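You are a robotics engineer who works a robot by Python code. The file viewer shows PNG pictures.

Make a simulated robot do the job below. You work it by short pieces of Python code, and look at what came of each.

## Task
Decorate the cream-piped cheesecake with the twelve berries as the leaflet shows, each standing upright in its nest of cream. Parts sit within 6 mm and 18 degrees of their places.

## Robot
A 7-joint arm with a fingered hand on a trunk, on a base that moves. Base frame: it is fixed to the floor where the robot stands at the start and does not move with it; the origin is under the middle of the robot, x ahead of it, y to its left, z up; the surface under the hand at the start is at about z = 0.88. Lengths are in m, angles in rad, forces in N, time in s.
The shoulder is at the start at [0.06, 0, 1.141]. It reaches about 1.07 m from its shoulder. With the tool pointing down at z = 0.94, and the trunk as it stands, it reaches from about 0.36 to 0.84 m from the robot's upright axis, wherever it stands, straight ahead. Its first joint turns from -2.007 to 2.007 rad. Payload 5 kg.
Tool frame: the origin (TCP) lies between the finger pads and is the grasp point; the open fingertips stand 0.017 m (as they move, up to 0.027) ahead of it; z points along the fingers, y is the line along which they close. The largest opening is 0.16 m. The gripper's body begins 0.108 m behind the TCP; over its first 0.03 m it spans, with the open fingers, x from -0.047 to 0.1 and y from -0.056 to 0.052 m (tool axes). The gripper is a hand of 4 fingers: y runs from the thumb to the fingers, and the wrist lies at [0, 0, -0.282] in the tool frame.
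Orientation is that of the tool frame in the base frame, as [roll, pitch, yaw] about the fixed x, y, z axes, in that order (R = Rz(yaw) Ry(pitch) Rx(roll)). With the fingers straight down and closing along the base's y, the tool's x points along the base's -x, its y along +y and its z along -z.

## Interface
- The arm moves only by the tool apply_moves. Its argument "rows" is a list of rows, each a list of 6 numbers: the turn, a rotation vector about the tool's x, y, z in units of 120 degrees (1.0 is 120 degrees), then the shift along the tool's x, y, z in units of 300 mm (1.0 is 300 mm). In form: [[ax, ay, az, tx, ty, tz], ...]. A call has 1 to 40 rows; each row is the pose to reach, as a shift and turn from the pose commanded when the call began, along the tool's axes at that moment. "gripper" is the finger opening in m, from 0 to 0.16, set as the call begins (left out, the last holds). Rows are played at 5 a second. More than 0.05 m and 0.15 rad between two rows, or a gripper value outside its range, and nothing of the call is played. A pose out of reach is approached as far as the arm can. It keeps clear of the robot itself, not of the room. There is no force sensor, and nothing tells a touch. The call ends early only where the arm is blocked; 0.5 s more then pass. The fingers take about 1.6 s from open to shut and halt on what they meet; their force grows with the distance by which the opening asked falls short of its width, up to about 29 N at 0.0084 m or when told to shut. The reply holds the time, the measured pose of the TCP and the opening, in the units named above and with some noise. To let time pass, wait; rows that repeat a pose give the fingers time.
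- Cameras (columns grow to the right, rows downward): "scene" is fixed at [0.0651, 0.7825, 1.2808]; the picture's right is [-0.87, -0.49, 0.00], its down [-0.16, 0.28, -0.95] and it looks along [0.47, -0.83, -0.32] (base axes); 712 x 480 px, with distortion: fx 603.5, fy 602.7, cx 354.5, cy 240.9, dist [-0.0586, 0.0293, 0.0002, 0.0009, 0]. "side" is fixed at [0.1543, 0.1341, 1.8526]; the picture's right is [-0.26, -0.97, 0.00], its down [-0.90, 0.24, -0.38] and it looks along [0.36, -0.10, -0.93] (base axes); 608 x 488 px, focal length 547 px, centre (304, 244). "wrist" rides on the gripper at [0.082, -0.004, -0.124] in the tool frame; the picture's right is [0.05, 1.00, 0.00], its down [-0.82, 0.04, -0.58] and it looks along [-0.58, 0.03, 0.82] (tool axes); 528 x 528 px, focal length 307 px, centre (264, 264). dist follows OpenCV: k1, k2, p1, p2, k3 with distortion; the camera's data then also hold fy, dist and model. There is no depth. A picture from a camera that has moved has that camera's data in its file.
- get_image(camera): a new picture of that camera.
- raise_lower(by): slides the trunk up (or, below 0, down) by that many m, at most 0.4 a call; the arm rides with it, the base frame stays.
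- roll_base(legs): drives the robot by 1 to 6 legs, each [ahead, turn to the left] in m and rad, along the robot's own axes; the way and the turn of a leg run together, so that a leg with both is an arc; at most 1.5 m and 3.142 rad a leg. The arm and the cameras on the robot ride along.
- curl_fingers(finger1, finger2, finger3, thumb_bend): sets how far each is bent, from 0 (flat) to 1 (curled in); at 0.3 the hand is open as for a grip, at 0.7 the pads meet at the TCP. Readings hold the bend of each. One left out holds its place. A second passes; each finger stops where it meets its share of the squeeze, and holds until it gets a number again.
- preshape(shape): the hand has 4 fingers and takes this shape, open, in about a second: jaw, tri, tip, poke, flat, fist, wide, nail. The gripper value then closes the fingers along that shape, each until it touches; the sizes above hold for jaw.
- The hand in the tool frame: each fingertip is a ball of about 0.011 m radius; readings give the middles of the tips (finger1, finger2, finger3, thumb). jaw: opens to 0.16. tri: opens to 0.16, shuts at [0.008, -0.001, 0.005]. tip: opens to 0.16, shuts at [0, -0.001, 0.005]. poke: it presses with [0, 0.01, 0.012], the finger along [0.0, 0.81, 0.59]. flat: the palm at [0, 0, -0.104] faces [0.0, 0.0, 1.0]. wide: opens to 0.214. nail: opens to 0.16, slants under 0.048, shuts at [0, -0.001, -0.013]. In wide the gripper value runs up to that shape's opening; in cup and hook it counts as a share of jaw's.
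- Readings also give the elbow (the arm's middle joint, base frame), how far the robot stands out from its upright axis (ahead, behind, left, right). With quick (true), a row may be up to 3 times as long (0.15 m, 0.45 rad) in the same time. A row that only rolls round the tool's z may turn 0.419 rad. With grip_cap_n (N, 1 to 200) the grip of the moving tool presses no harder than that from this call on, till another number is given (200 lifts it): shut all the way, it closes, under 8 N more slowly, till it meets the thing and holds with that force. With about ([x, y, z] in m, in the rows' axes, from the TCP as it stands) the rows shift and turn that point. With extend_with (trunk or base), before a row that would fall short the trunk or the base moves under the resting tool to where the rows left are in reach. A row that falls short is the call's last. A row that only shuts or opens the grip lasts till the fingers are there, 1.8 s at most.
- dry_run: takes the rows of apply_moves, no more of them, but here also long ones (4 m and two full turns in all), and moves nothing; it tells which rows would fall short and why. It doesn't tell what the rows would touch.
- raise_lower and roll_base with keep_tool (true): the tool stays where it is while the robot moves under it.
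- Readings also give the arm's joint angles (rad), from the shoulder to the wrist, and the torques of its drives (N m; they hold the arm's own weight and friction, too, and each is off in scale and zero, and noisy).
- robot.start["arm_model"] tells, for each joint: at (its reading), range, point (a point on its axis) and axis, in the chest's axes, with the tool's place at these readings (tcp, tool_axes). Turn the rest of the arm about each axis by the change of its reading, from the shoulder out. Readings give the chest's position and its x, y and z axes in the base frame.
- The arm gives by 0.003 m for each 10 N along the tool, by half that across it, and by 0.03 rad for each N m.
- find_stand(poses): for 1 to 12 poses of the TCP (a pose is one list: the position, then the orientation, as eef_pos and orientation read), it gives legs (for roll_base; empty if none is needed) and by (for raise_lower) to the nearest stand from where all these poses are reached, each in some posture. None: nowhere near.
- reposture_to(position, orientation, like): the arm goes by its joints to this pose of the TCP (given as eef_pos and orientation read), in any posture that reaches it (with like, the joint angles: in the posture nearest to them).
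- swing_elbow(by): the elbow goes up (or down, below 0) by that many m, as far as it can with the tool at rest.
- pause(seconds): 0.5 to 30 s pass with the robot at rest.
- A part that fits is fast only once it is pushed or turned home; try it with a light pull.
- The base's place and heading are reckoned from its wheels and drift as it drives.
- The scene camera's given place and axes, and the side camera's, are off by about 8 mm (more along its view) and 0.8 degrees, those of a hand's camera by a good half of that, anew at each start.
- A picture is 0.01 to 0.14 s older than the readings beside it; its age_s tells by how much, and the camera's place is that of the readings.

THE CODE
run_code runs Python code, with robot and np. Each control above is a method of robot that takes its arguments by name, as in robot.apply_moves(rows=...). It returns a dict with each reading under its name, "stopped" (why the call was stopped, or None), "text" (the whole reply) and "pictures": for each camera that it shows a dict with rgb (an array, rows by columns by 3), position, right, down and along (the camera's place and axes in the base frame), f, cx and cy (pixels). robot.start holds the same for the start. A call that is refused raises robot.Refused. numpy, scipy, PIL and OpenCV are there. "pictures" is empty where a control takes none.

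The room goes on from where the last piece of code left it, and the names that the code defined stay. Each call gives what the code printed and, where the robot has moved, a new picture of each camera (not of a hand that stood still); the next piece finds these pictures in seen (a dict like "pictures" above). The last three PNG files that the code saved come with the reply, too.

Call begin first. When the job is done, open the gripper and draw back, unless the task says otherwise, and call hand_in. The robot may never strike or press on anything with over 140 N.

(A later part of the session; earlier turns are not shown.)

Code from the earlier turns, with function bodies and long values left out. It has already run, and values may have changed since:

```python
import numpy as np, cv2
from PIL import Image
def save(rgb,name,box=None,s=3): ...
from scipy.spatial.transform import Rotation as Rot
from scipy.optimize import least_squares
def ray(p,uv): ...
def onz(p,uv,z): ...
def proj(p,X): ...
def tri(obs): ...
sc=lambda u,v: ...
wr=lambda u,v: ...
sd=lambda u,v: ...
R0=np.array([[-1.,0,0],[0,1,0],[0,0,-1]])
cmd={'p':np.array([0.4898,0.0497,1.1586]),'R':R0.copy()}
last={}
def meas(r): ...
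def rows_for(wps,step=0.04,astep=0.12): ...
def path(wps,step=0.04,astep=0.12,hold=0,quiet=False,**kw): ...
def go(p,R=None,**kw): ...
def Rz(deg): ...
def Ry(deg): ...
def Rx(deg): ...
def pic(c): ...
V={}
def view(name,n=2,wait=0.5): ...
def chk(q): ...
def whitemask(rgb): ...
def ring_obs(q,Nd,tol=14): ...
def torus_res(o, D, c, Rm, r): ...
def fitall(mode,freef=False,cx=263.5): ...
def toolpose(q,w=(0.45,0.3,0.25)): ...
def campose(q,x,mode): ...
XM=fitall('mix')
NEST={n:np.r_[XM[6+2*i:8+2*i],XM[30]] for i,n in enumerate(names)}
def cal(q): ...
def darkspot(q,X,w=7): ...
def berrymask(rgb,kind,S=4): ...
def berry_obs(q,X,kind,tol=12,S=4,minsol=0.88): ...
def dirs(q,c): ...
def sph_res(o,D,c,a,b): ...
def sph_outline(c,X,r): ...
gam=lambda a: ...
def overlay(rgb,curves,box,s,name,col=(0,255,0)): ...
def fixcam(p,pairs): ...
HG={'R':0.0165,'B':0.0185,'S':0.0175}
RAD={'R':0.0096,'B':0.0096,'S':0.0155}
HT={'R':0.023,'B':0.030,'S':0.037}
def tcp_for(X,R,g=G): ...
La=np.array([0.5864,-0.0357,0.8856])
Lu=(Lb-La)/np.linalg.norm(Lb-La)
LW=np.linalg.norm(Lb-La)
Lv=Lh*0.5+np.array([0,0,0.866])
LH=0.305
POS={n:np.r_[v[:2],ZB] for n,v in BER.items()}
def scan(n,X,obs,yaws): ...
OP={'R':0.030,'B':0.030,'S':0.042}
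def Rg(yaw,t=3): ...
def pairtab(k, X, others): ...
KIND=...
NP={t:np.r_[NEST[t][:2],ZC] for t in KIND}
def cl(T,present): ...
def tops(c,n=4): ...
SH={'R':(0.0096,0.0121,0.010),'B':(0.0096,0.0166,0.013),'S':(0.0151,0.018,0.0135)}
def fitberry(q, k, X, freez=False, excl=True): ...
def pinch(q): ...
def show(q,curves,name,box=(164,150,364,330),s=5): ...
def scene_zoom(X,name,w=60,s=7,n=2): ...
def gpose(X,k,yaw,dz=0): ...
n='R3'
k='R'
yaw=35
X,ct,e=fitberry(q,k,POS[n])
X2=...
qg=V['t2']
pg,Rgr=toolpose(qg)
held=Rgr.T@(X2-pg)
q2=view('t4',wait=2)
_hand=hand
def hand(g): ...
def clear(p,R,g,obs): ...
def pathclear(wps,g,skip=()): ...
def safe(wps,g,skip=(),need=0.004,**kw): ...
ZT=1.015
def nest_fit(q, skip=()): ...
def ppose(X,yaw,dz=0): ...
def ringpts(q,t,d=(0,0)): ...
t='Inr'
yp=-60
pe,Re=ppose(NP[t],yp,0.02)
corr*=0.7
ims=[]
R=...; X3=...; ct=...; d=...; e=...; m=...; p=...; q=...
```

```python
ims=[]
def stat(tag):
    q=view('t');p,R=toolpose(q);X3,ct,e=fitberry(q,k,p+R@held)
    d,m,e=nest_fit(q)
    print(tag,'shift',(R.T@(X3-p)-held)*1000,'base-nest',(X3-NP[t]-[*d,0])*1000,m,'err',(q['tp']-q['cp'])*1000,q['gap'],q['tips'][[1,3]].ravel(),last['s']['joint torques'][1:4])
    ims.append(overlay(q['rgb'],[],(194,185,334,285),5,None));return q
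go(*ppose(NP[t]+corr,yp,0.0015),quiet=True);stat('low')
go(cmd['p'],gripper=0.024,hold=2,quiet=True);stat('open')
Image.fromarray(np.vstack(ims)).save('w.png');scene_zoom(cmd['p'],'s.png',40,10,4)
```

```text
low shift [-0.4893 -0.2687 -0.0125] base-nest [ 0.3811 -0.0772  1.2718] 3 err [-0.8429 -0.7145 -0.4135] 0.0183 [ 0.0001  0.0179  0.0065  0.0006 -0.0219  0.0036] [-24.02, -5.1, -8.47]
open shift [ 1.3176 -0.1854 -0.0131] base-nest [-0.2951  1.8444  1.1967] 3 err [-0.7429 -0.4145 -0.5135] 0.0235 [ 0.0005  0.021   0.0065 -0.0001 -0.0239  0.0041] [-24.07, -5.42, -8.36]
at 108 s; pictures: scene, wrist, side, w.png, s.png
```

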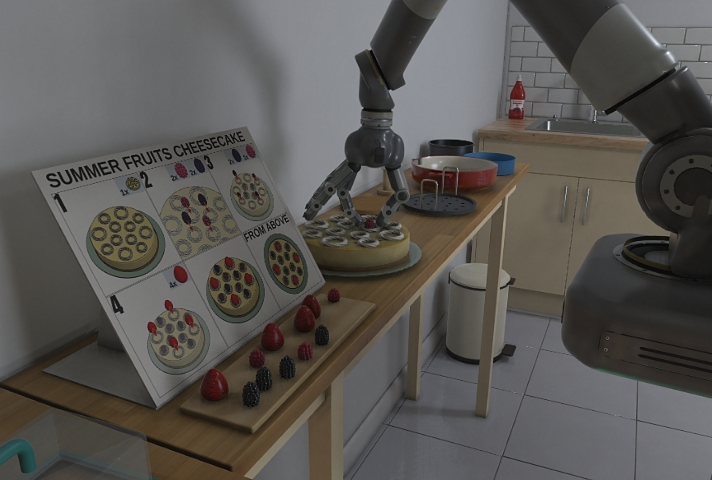

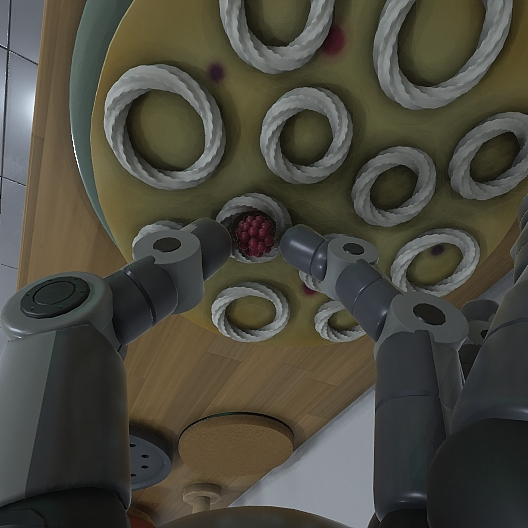

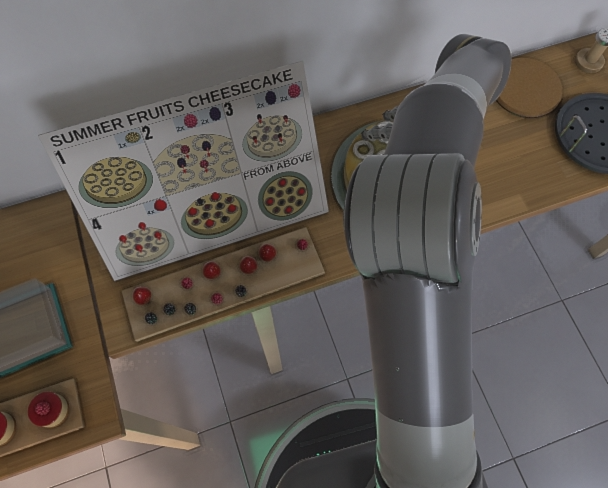

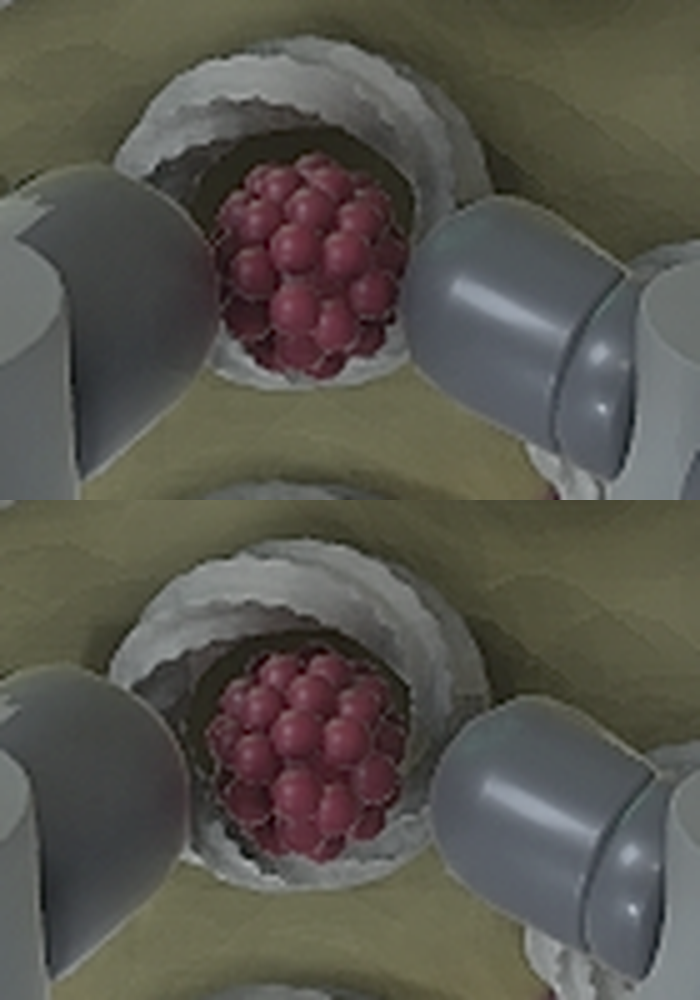

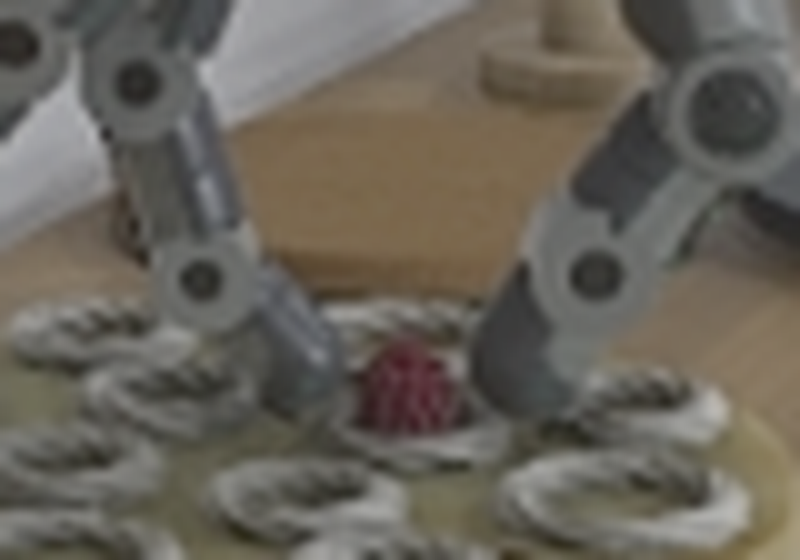

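```python
go(cmd['p']+[0,0,0.025],step=0.005)
q1=view('u1')
go([*cmd['p'][:2],ZT],gripper=0.030,step=0.02)
go([0.57,-0.21,1.0],Rg(0));q2=view('u2')
go([0.54,-0.21,1.0],Ry(-20)@R0);q3=view('u3')
POS[n]=NP[t].copy()
def multi(qs,k,X):
    ob=[(cal(q),berry_obs(cal(q),X+[0,0,SH[k][2]],k)) for q in qs];ob=[o for o in ob if o[1] is not None]
    s=least_squares(lambda x:np.concatenate([sph_res(c['position'],dirs(c,v),x,*SH[k][:2]) for c,v in ob])*1000,X+[0,0,SH[k][2]],loss='cauchy',f_scale=0.7,x_scale=0.001)
    return s.x,len(ob),s.fun.std()
print(multi([q1,q2,q3],k,NP[t]),NP[t])
ims=[]
for q in(q1,q2,q3):
    u=proj(cal(q),NP[t]+[0,0,0.01])[0].astype(int);ims.append(overlay(q['rgb'],[],(u[0]-45,u[1]-45,u[0]+45,u[1]+45),5,None))
Image.fromarray(np.hstack(ims)).save('w.png')
```

```text
t 109.3 at [ 0.5994 -0.2203  0.9784] err mm [-0.3 -1.6 -0.5] ang 0.006 gap 0.0241
t 111.1 at [ 0.5988 -0.2191  1.0148] err mm [-0.9 -0.4 -0.2] ang 0.008 gap 0.0295
t 113.3 at [ 0.571  -0.211   0.9999] err mm [ 1.  -1.  -0.1] ang 0.003 gap 0.0298
t 115.3 at [ 0.5414 -0.21    0.9991] err mm [ 1.4  0.  -0.9] ang 0.004 gap 0.0297
(array([ 0.5994, -0.2188,  0.9404]), 3, np.float64(0.5008092068311587)) [ 0.5992 -0.2195  0.931 ]
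at 116 s; pictures: scene, wrist, side, w.png
```

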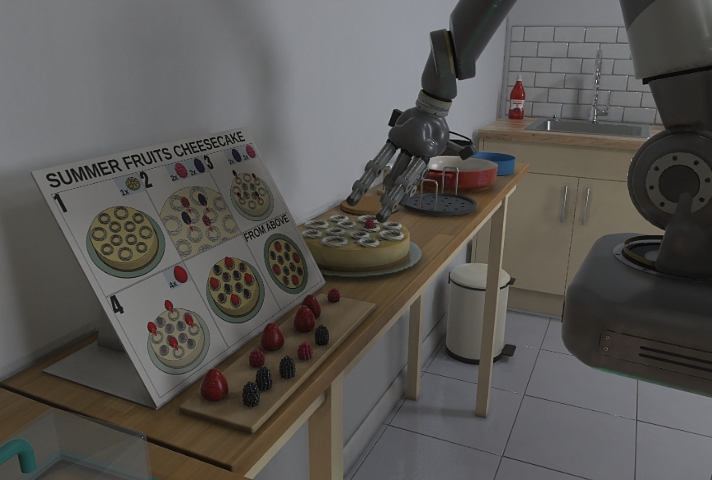

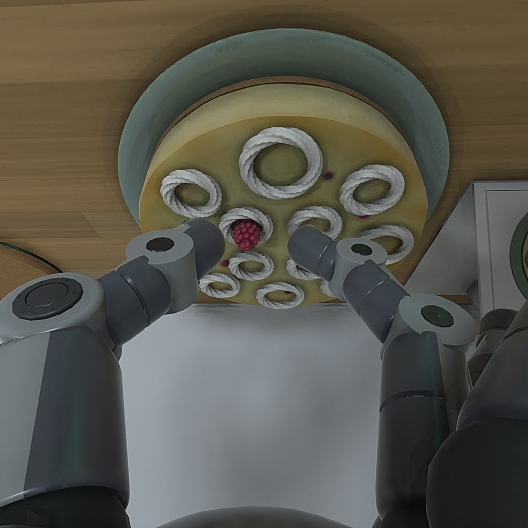

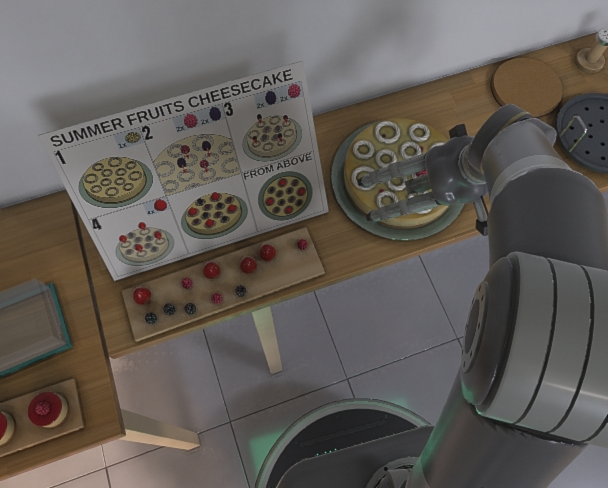

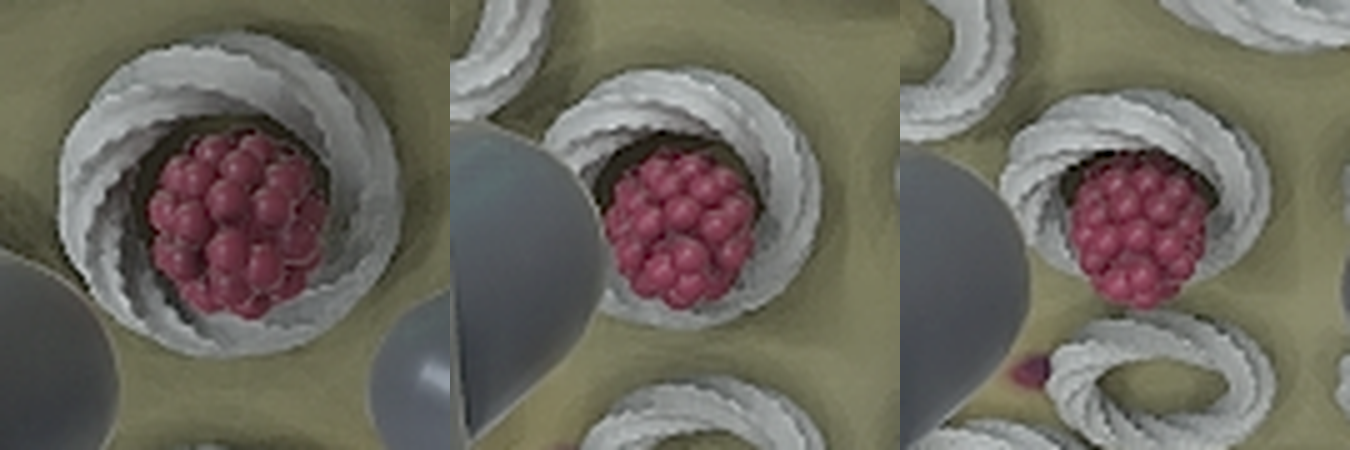

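```python
def reach(wps):
    rows,_,_=rows_for(wps,step=0.1,astep=0.3);tx=robot.dry_run(rows=rows)['text'];return tx.split('\n')[0] if 'every row' in tx else tx
def yaw_now():
    y=cmd['R'][:,1];a=np.degrees(np.arctan2(y[1],y[0]))-90
    return a+360 if a<-220 else a
def approach(n_,yaw_):
    global n,k,yaw
    n=n_;k=n[0];yaw=yaw_
    pe,Re=gpose(POS[n],k,yaw,0.03)
    y0=yaw_now();w=[]
    if cmd['p'][2]<ZT-0.001: w.append(([*cmd['p'][:2],ZT],cmd['R'],0.02))
    if cmd['p'][1]<-0.05:
        if abs(y0)>100: w.append(([0.57,-0.19,ZT],Rg(y0/2)))
        w.append(([0.52,-0.14,ZT],Rg(0 if abs(yaw)<100 else yaw)))
    w+=[([*pe[:2],ZT],Re)]
    print(reach(w+[gpose(POS[n],k,yaw,0)]))
    safe(w,OP[k],gripper=OP[k]);safe([(pe,Re,0.02)],OP[k],skip=[n])
    q=view('t');X,ct,e=fitberry(q,k,POS[n]);g,R=pinch(q)
    d=X+[0,0,HG[k]+0.03]-g;print('seen',X,'was',POS[n],'fit %.2f'%e,'berry-pinch',R.T@d*1000)
    assert np.linalg.norm(X-POS[n])<0.003
    POS[n]=(X+POS[n])/2
    return overlay(q['rgb'],[ct],(194,160,334,290),4,None)
def descend():
    global X
    safe([(*gpose(POS[n],k,yaw,0),0.008)],OP[k],skip=[n],need=0.002)
    for it in range(3):
        q=view('t');X,ct,e=fitberry(q,k,POS[n]);g,R=pinch(q)
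        d=X+[0,0,HG[k]]-g;print('at grasp',X,'fit %.2f'%e,'berry-pinch',R.T@d*1000)
        assert np.linalg.norm(d)<0.004
        if np.linalg.norm(d[:2])<0.0008 or it==2: break
        go(cmd['p']+[d[0]*0.8,d[1]*0.8,0],quiet=True)
    return overlay(q['rgb'],[ct],(194,160,334,290),4,None)
def grab(cap=2):
    global held
    go(cmd['p'],gripper=0.0,grip_cap_n=cap,quiet=True)
    q=view('g');p,R=toolpose(q);X2,ct,e=fitberry(q,k,X);held=R.T@(X2-p);print('gap',q['gap'],'moved',(X2-X)*1000,'held',held*1000,q['tips'].ravel())
    i1=overlay(q['rgb'],[ct],(194,160,334,290),4,None)
    go(cmd['p']+[0,0,0.035],step=0.006,quiet=True)
    q=view('g2');p,R=toolpose(q);X3,ct2,e=fitberry(q,k,p+R@held);print('lifted gap',q['gap'],'shift',(R.T@(X3-p)-held)*1000,'fit %.2f'%e)
    return i1,overlay(q['rgb'],[ct],(194,160,334,290),4,None)
def grid(ims,name='w.png'):
    ims=list(ims)
    if len(ims)%2: ims.append(ims[0]*0)
    Image.fromarray(np.vstack([np.hstack(ims[i:i+2]) for i in range(0,len(ims),2)])).save(name)
a=approach('R2',50);b=descend();c,d_=grab();grid([a,b,c,d_])
for yp in(50,-130): print(yp,reach([([*cmd['p'][:2],ZT],cmd['R']),([0.52,-0.15,ZT],Rg(0)),ppose(NP['Ifl'],yp,0.06),ppose(NP['Ifl'],yp,0)]))
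```

```text
every row is in reach
path clearance 57.4 mm R3
t 119.3 at [0.4656 0.2069 1.0146] err mm [ 0.4 -0.1 -0.4] ang 0.006 gap 0.0297
path clearance 18.9 mm B4
t 120.5 at [0.4644 0.207  0.9383] err mm [-0.8 -0.  -1.2] ang 0.005 gap 0.0297
seen [0.4659 0.207  0.888 ] was [0.4655 0.2068 0.888 ] fit 0.25 berry-pinch [-0.5772 -0.5169 -0.3956]
path clearance 8.0 mm S2
t 122.6 at [0.4661 0.2084 0.9094] err mm [ 0.7  1.2 -0.1] ang 0.006 gap 0.0298
at grasp [0.4666 0.208  0.888 ] fit 0.30 berry-pinch [-0.4958 -1.1211 -0.2619]
at grasp [0.467  0.2079 0.888 ] fit 0.29 berry-pinch [-0.6055 -0.7011 -0.2734]
at grasp [0.4664 0.2072 0.888 ] fit 0.31 berry-pinch [-0.1189  0.2808 -0.2718]
gap 0.0171 moved [ 1.2476 -0.9432  0.    ] held [-0.0455 -1.906  21.4703] [ 0.0299  0.1151 -0.008  -0.0002  0.0178  0.0057 -0.0305  0.1152 -0.0084 -0.0003 -0.0215  0.004 ]
lifted gap 0.0171 shift [ 0.0811 -0.1008 -0.0052] fit 0.33
50 every row is in reach
-130 every row is in reach
at 131 s; pictures: scene, wrist, side, w.png
```

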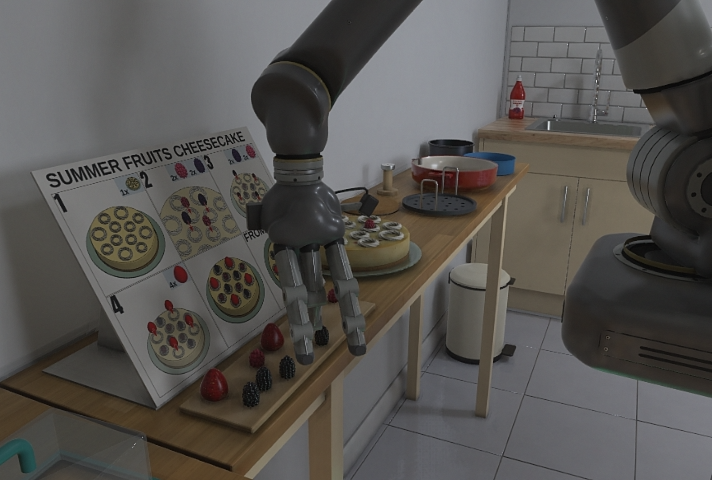

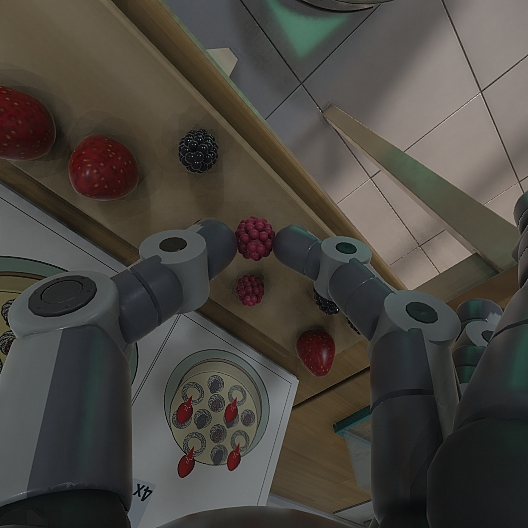

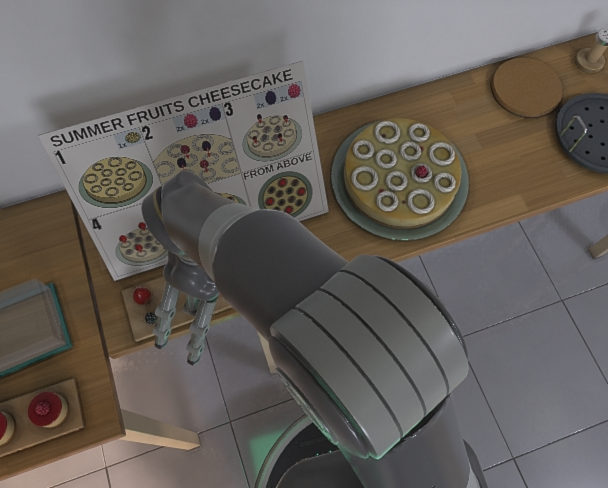

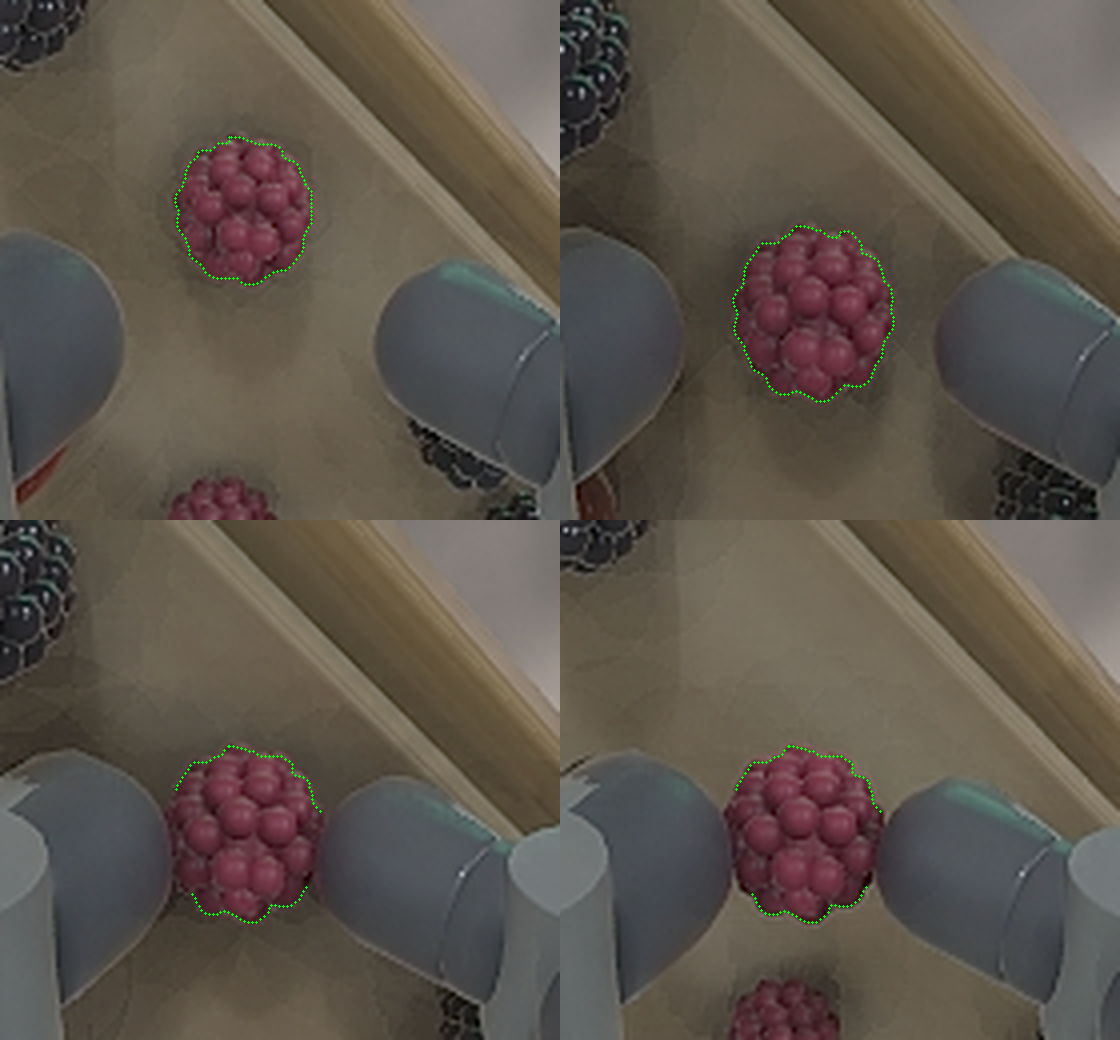

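```python
def carry(t_,yp_):
    global t,yp,corr
    t=t_;yp=yp_;assert KIND[t]==k
    pe,Re=ppose(NP[t],yp,0.02);y0=yaw_now()
    w=[([*cmd['p'][:2],ZT],cmd['R'],0.02)]
    if cmd['p'][1]>0.1: w.append(([0.49,0.03,ZT],Rg(np.clip(y0,0,40))))
    w.append(([0.52,-0.15,ZT],Rg(np.clip(yp,0,30))))
    if yp<-100: w.append(([0.57,-0.19,ZT],Rg(yp/2)))
    w.append(([*pe[:2],ZT],Re))
    rr=reach(w+[ppose(NP[t],yp,0)]);print(rr);assert 'every row' in rr
    g=2*RAD[k]
    safe(w,g,skip=[n],step=0.03,astep=0.1);safe([(pe,Re,0.012)],g,skip=[n])
    corr=np.zeros(3);return look('hover')
def look(tag):
    global err
    q=view('t');p,R=toolpose(q);Xh=p+R@held
    try: X3,ct,e=fitberry(q,k,Xh)
    except Exception as ex: X3,ct,e=Xh,np.zeros((1,2)),9
    d,m,e2=nest_fit(q,skip=[m for m in NP if any(np.linalg.norm(NP[m]-v)<0.01 for v in POS.values())]+[t])
    if e>0.9 or np.linalg.norm(X3-Xh)>0.002: use=Xh
    else: use=(X3+Xh)/2
    err=use-NP[t]-[*d,0]
    print(tag,'shift',np.round((R.T@(X3-p)-held)*1000,1),'fit %.2f'%e,'base-nest',np.round(err*1000,1),'rings',m,np.round(d*1000,1),'gap',q['gap'],q['tips'][[1,3]].ravel(),last['s']['joint torques'][1:4])
    return overlay(q['rgb'],[ct[::2]],(194,160,334,290),4,None)
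def lower(dzs):
    global corr
    ims=[]
    for dz in dzs:
        assert np.linalg.norm(err[:2])<0.004
        corr[:2]-=0.7*err[:2]
        safe([(*ppose(NP[t]+corr,yp,dz),0.004)],2*RAD[k]+0.006,skip=[n],need=0.002,quiet=True);ims.append(look('dz %.4f'%dz))
    return ims
def release(extra=0.007):
    g=last['s']['finger_gap']+extra
    go(cmd['p'],gripper=round(g,4),hold=2,quiet=True);i=look('open')
    return i
def retreat():
    go(cmd['p']+[0,0,0.03],step=0.005,quiet=True);POS[n]=NP[t].copy()
    q=view('u');u=proj(cal(q),NP[t]+[0,0,0.01])[0].astype(int)
    try:
        X3,ct,e=fitberry(q,k,NP[t]-[0,0,0.0005]);d,m,e2=nest_fit(q,skip=[m for m in NP if any(np.linalg.norm(NP[m]-v)<0.01 for v in POS.values())])
        print('placed off by mm',np.round((X3-NP[t]-[*d,0])[:2]*1000,1),'fit %.2f'%e)
    except Exception as ex: print(ex)
    go([*cmd['p'][:2],ZT],step=0.02,quiet=True)
    return overlay(q['rgb'],[],(194,140,334,270),4,None)
ims=[carry('Ifl',50)]+lower([0.007,0.003,0.001]);grid(ims);scene_zoom(cmd['p'],'s.png',40,10,3)
```

```text
every row is in reach
path clearance 23.1 mm S2
t 136.2 at [ 0.6436 -0.1632  1.0148] err mm [-1.7  0.8 -0.2] ang 0.005 gap 0.017
path clearance 52.8 mm leaf
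t 137.4 at [ 0.6449 -0.1643  0.9725] err mm [-0.4 -0.3 -0. ] ang 0.005 gap 0.017
hover shift [ 0.1 -0.2 -0. ] fit 0.50 base-nest [-0.4 -1.1 19.9] rings 5 [0.6 0.5] gap 0.017 [-0.0002  0.0178  0.0057 -0.0003 -0.0215  0.004 ] [-27.35, 2.37, -9.35]
path clearance 46.4 mm leaf
dz 0.0070 shift [ 0.1 -0.3 -0. ] fit 0.47 base-nest [-0.2 -0.4  6.6] rings 5 [0.2 0.8] gap 0.017 [-0.0002  0.0178  0.0057 -0.0003 -0.0215  0.004 ] [-27.44, 2.54, -9.64]
path clearance 44.4 mm leaf
dz 0.0030 shift [ 0.2 -0.4 -0. ] fit 0.48 base-nest [ 0.1 -0.5  2.8] rings 5 [0.7 0.3] gap 0.017 [-0.0002  0.0178  0.0057 -0.0003 -0.0215  0.004 ] [-27.71, 2.69, -9.58]
path clearance 43.4 mm leaf
dz 0.0010 shift [ 0.2 -0.3 -0. ] fit 0.48 base-nest [-0.6  0.3  1.7] rings 5 [0.6 0.7] gap 0.0172 [-0.0002  0.0178  0.0057 -0.0003 -0.0215  0.004 ] [-26.19, 2.58, -9.29]
at 144 s; pictures: scene, wrist, side, w.png, s.png
```

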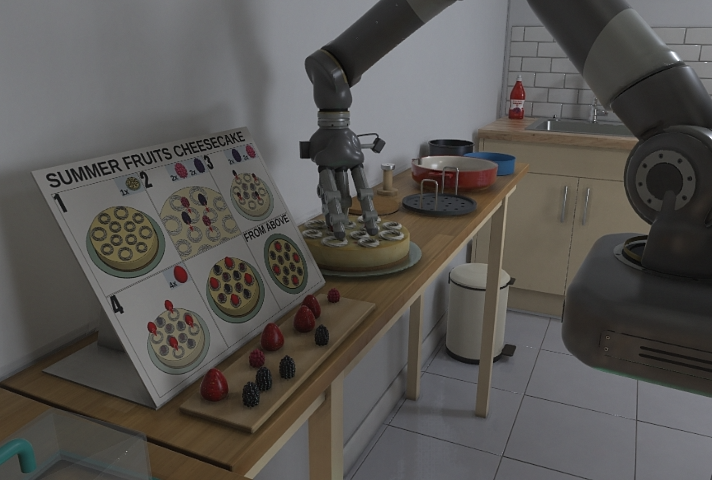

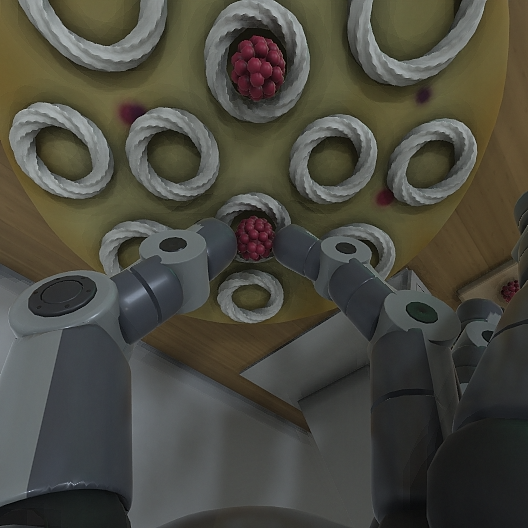

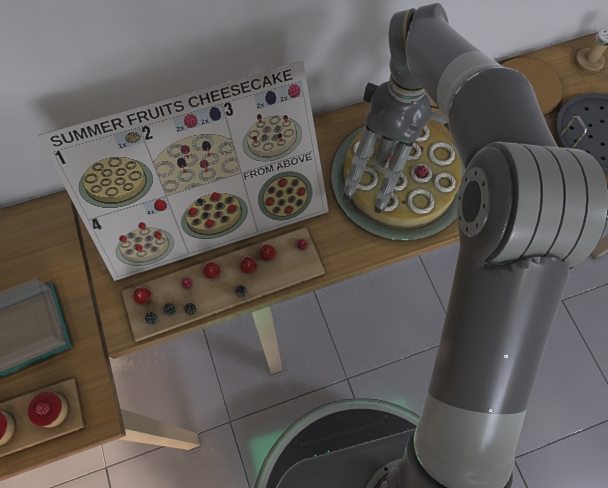

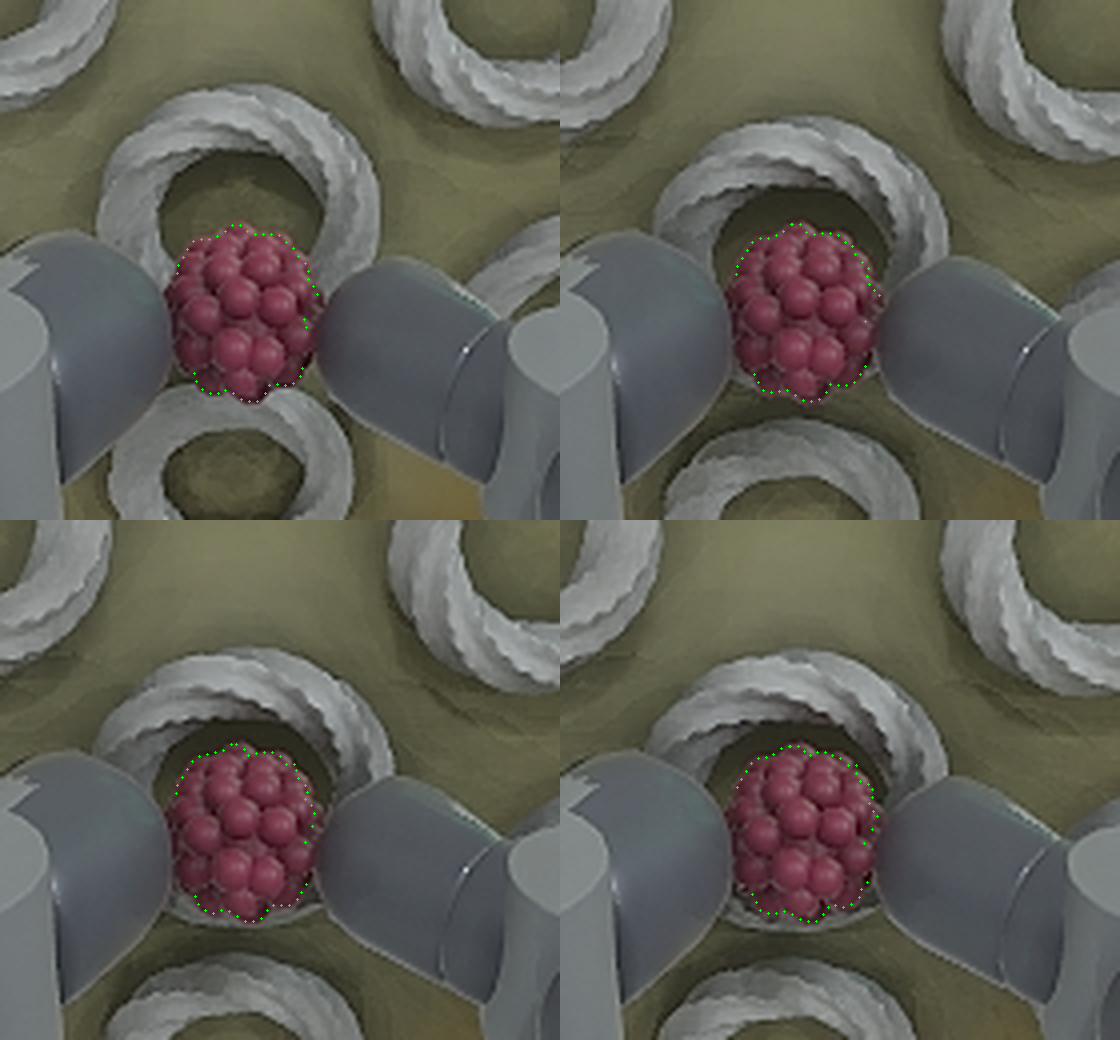

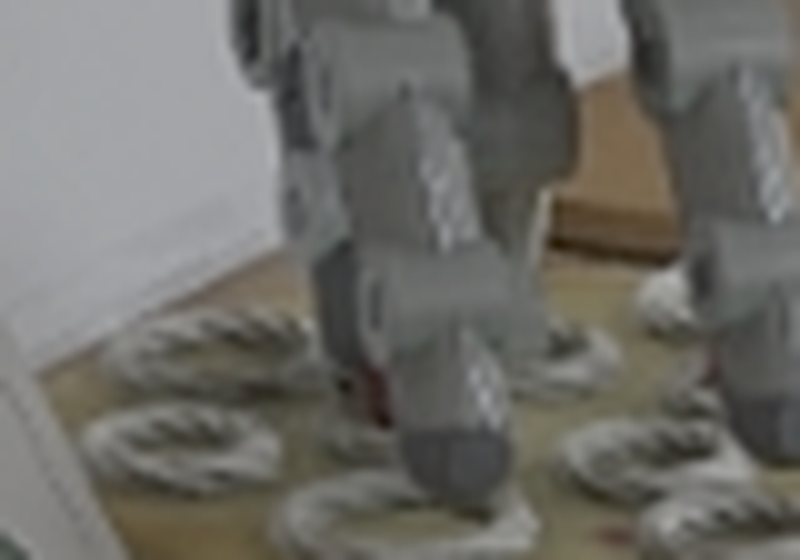

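```python
ims=[release(),retreat()]
HG['B']=0.020
ims.append(approach('B4',0));grid(ims)
```

```text
open shift [1.5 0.6 0. ] fit 0.33 base-nest [-1.   0.2  0.4] rings 5 [0.5 0.2] gap 0.0239 [-0.0001  0.0223  0.0062 -0.0002 -0.0249  0.004 ] [-27.14, 2.55, -9.41]
placed off by mm [-1.5  0.3] fit 0.27
every row is in reach
path clearance 44.4 mm R2
t 153.3 at [0.468  0.1627 1.0159] err mm [0.1 0.  0.9] ang 0.004 gap 0.0296
path clearance 28.2 mm S3
t 154.5 at [0.4667 0.1636 0.9429] err mm [-1.2  0.9 -0.1] ang 0.001 gap 0.0296
seen [0.4678 0.1623 0.888 ] was [0.4679 0.1622 0.888 ] fit 0.31 berry-pinch [-0.4717 -1.154  -0.2122]
at 156 s; pictures: scene, wrist, side, w.png
```

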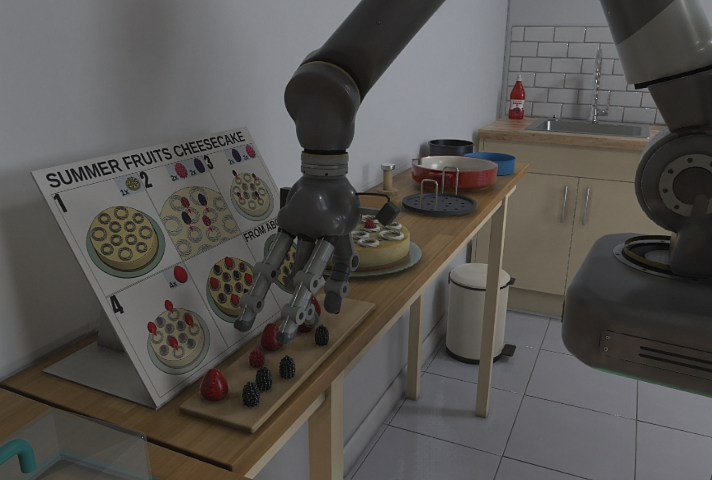

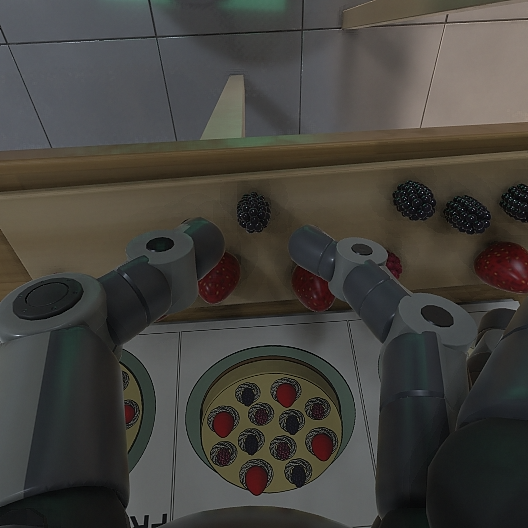

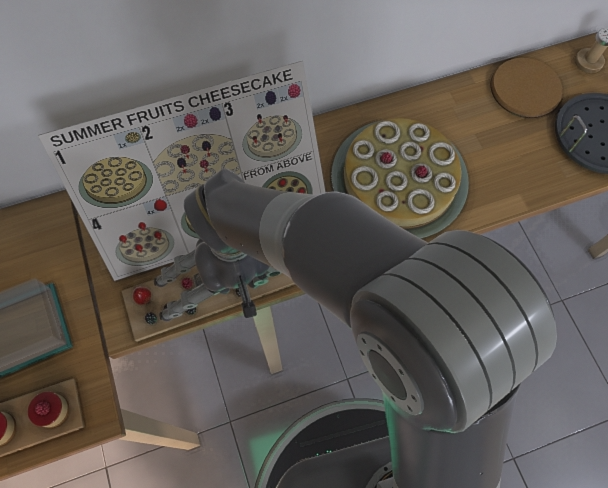

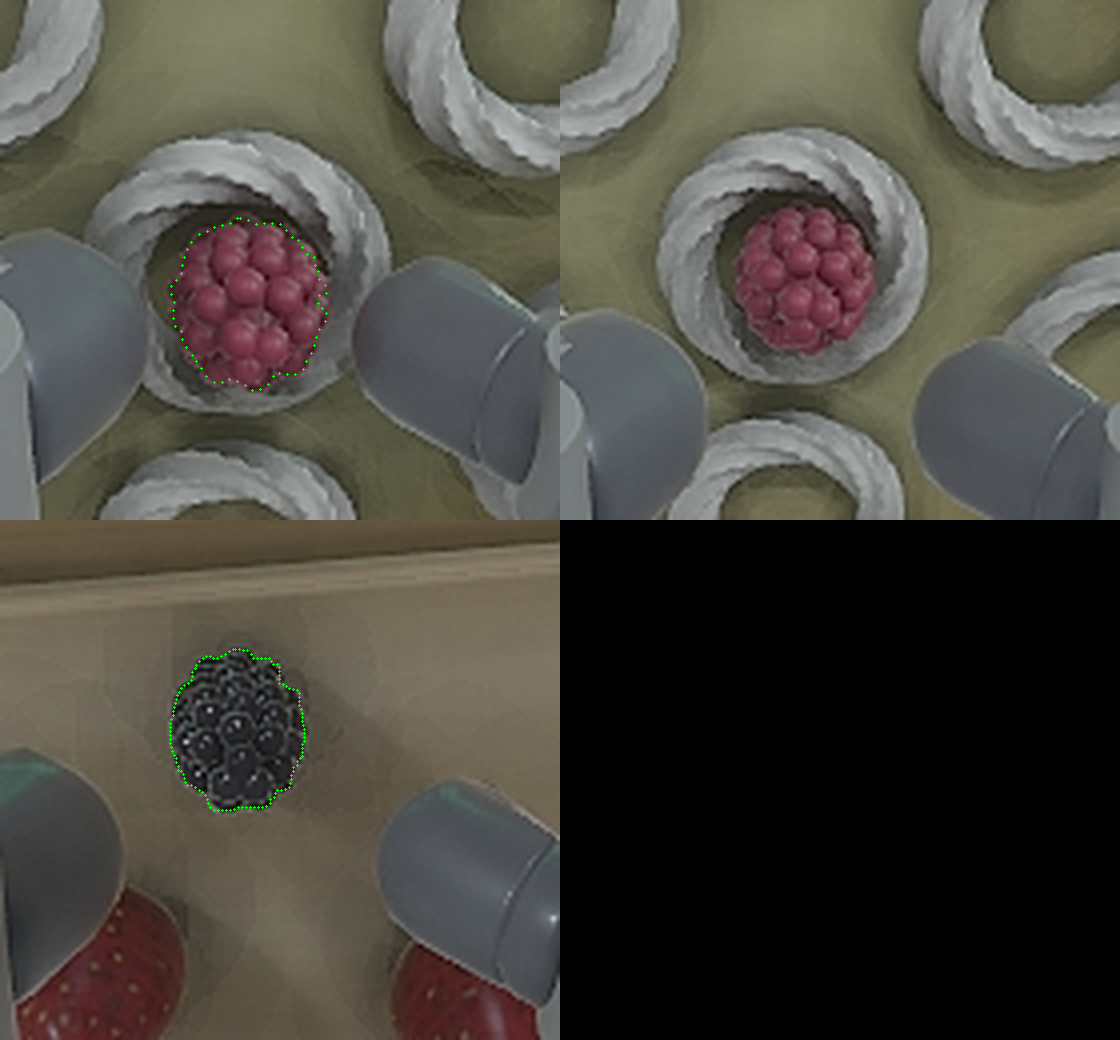

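```python
HG['B']=0.0208
b=descend();c,d_=grab();grid([b,c,d_]);scene_zoom(cmd['p'],'s.png',40,10,3)
```

```text
path clearance 16.1 mm B3
t 156.9 at [0.4683 0.1624 0.9136] err mm [ 0.4 -0.3 -0.2] ang 0.001 gap 0.0296
at grasp [0.468  0.1613 0.888 ] fit 0.35 berry-pinch [ 0.0601 -1.4548 -0.313 ]
at grasp [0.4677 0.1616 0.888 ] fit 0.33 berry-pinch [-0.3111 -0.0856 -0.2662]
gap 0.0177 moved [ 0.3927 -1.4882  0.    ] held [-0.7266 -2.5663 25.4762] [ 0.03    0.116  -0.0076  0.      0.0175  0.0059 -0.0304  0.1169 -0.0076  0.0006 -0.0221  0.0051]
lifted gap 0.0177 shift [-0.1305 -0.2461 -0.0131] fit 0.32
at 164 s; pictures: scene, wrist, side, w.png, s.png
```

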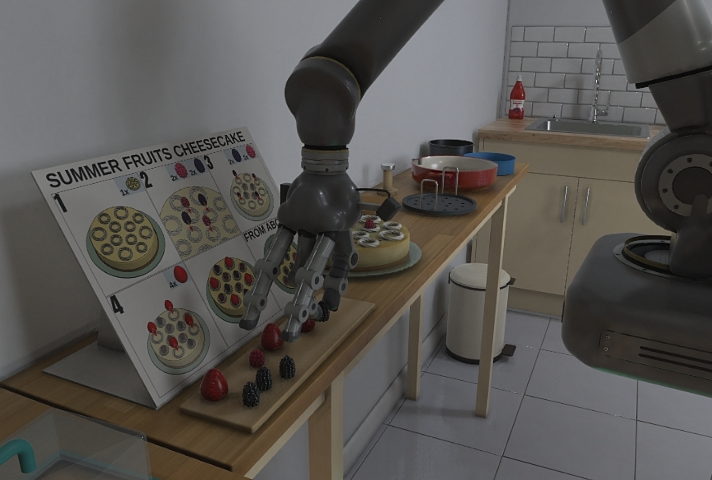

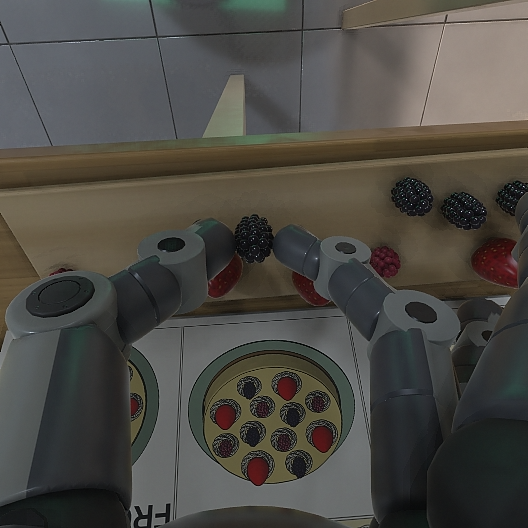

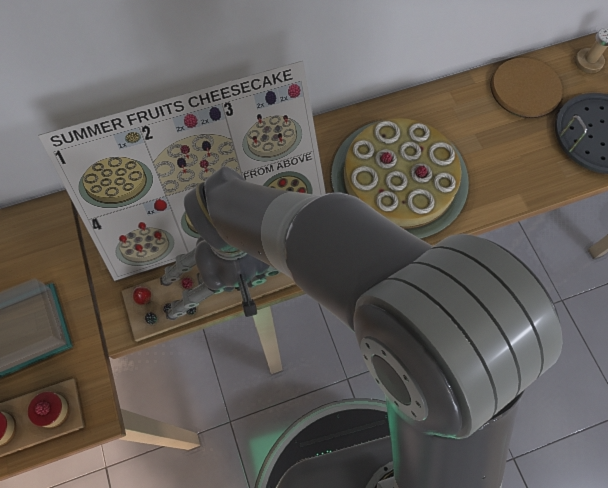

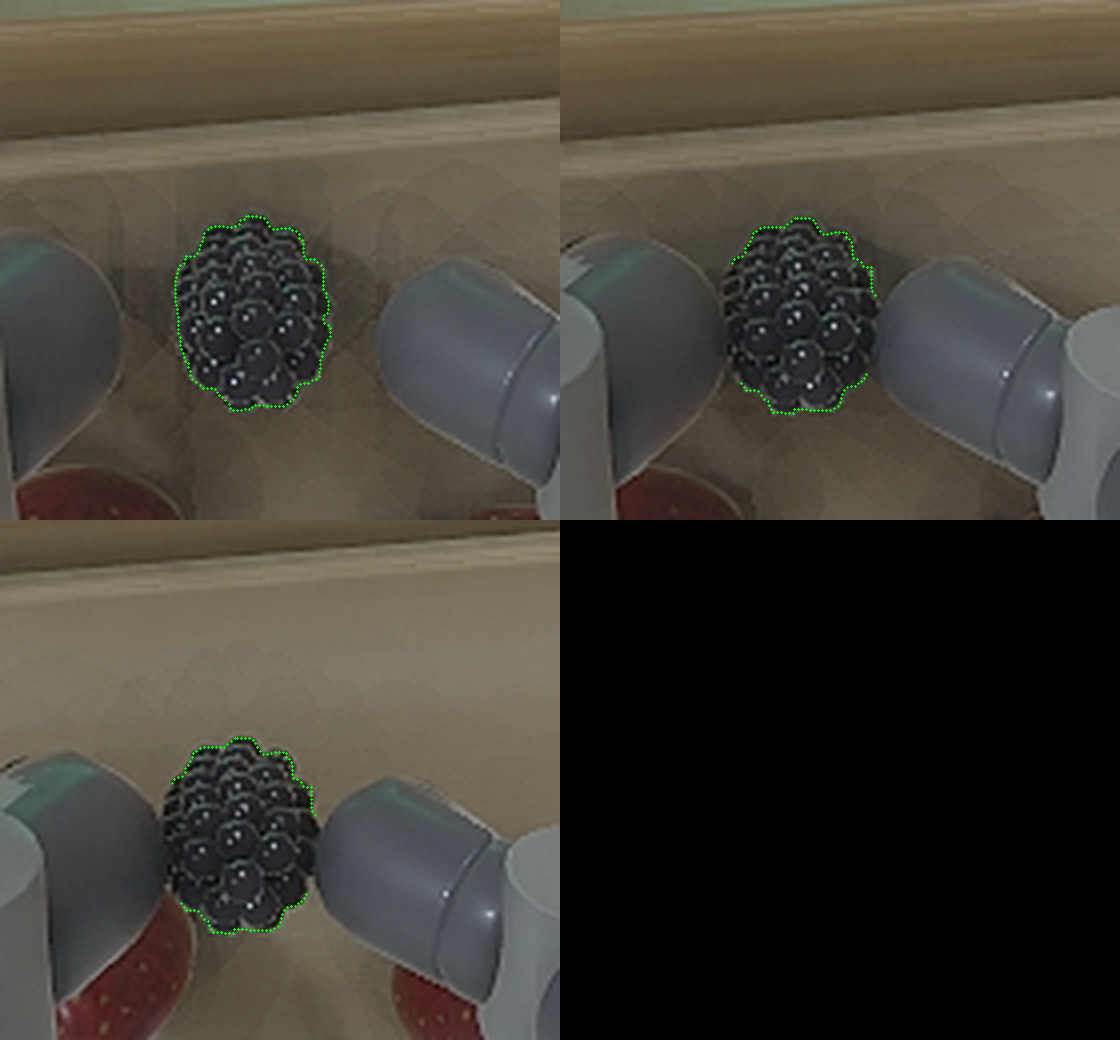

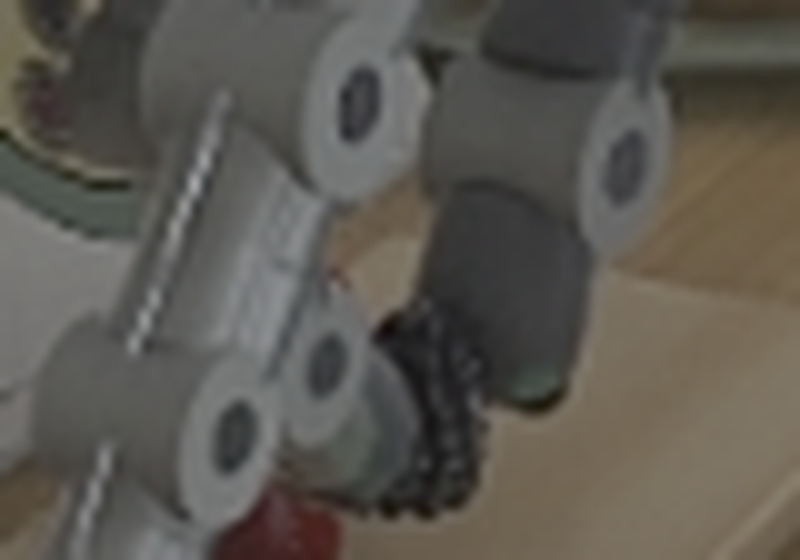

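```python
_bm=berrymask
def berrymask(rgb,kind,S=4):
    if kind!='B' or cmd['p'][1]>-0.05: return _bm(rgb,kind,S)
    F=cv2.GaussianBlur(cv2.resize(rgb.astype(np.float32),None,fx=S,fy=S,interpolation=cv2.INTER_CUBIC),(0,0),1.5)
    r,g,b=F[...,0],F[...,1],F[...,2]
    m=((b/(g+1)>0.88)&(g<42)).astype(np.uint8)
    m=cv2.morphologyEx(m,cv2.MORPH_CLOSE,cv2.getStructuringElement(cv2.MORPH_ELLIPSE,(15,15)))
    return cv2.morphologyEx(m,cv2.MORPH_OPEN,np.ones((9,9),np.uint8))
ims=[carry('Ifr',-40)]+lower([0.007,0.002,0.0]);grid(ims);scene_zoom(cmd['p'],'s.png',40,10,3)
```

```text
every row is in reach
path clearance 31.5 mm S3
t 169.1 at [ 0.6507 -0.2145  1.0134] err mm [ 0.4 -0.6 -1.6] ang 0.007 gap 0.0177
path clearance 24.3 mm R3
t 170.3 at [ 0.6508 -0.2141  0.9755] err mm [ 0.5 -0.2 -1.1] ang 0.006 gap 0.0177
hover shift [-0.4 -0.1 -0. ] fit 0.57 base-nest [ 0.2 -0.7 19.5] rings 3 [0.3 0.3] gap 0.0177 [ 0.      0.0175  0.0059  0.0006 -0.0221  0.0051] [-27.85, 0.4, -10.2]
path clearance 16.9 mm R3
dz 0.0070 shift [0.1 0.1 0. ] fit 0.39 base-nest [-0.1  0.3  6.7] rings 3 [-0.3 -0.1] gap 0.0177 [ 0.      0.0175  0.0059  0.0006 -0.0221  0.0051] [-27.79, 0.39, -9.97]
path clearance 15.5 mm R3
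dz 0.0020 shift [ 0.2 -0.1 -0. ] fit 0.39 base-nest [-0.5  0.   1.7] rings 3 [0.7 0.1] gap 0.0177 [ 0.      0.0175  0.0059  0.0006 -0.0221  0.0051] [-27.82, 0.32, -10.05]
path clearance 15.2 mm R3
dz 0.0000 shift [ 0.1 -0.1 -0. ] fit 0.46 base-nest [-0.4 -0.  -0.4] rings 3 [-0.3 -0.1] gap 0.0177 [ 0.      0.0175  0.0059  0.0006 -0.0221  0.0051] [-28.18, 0.57, -9.86]
at 177 s; pictures: scene, wrist, side, w.png, s.png
```

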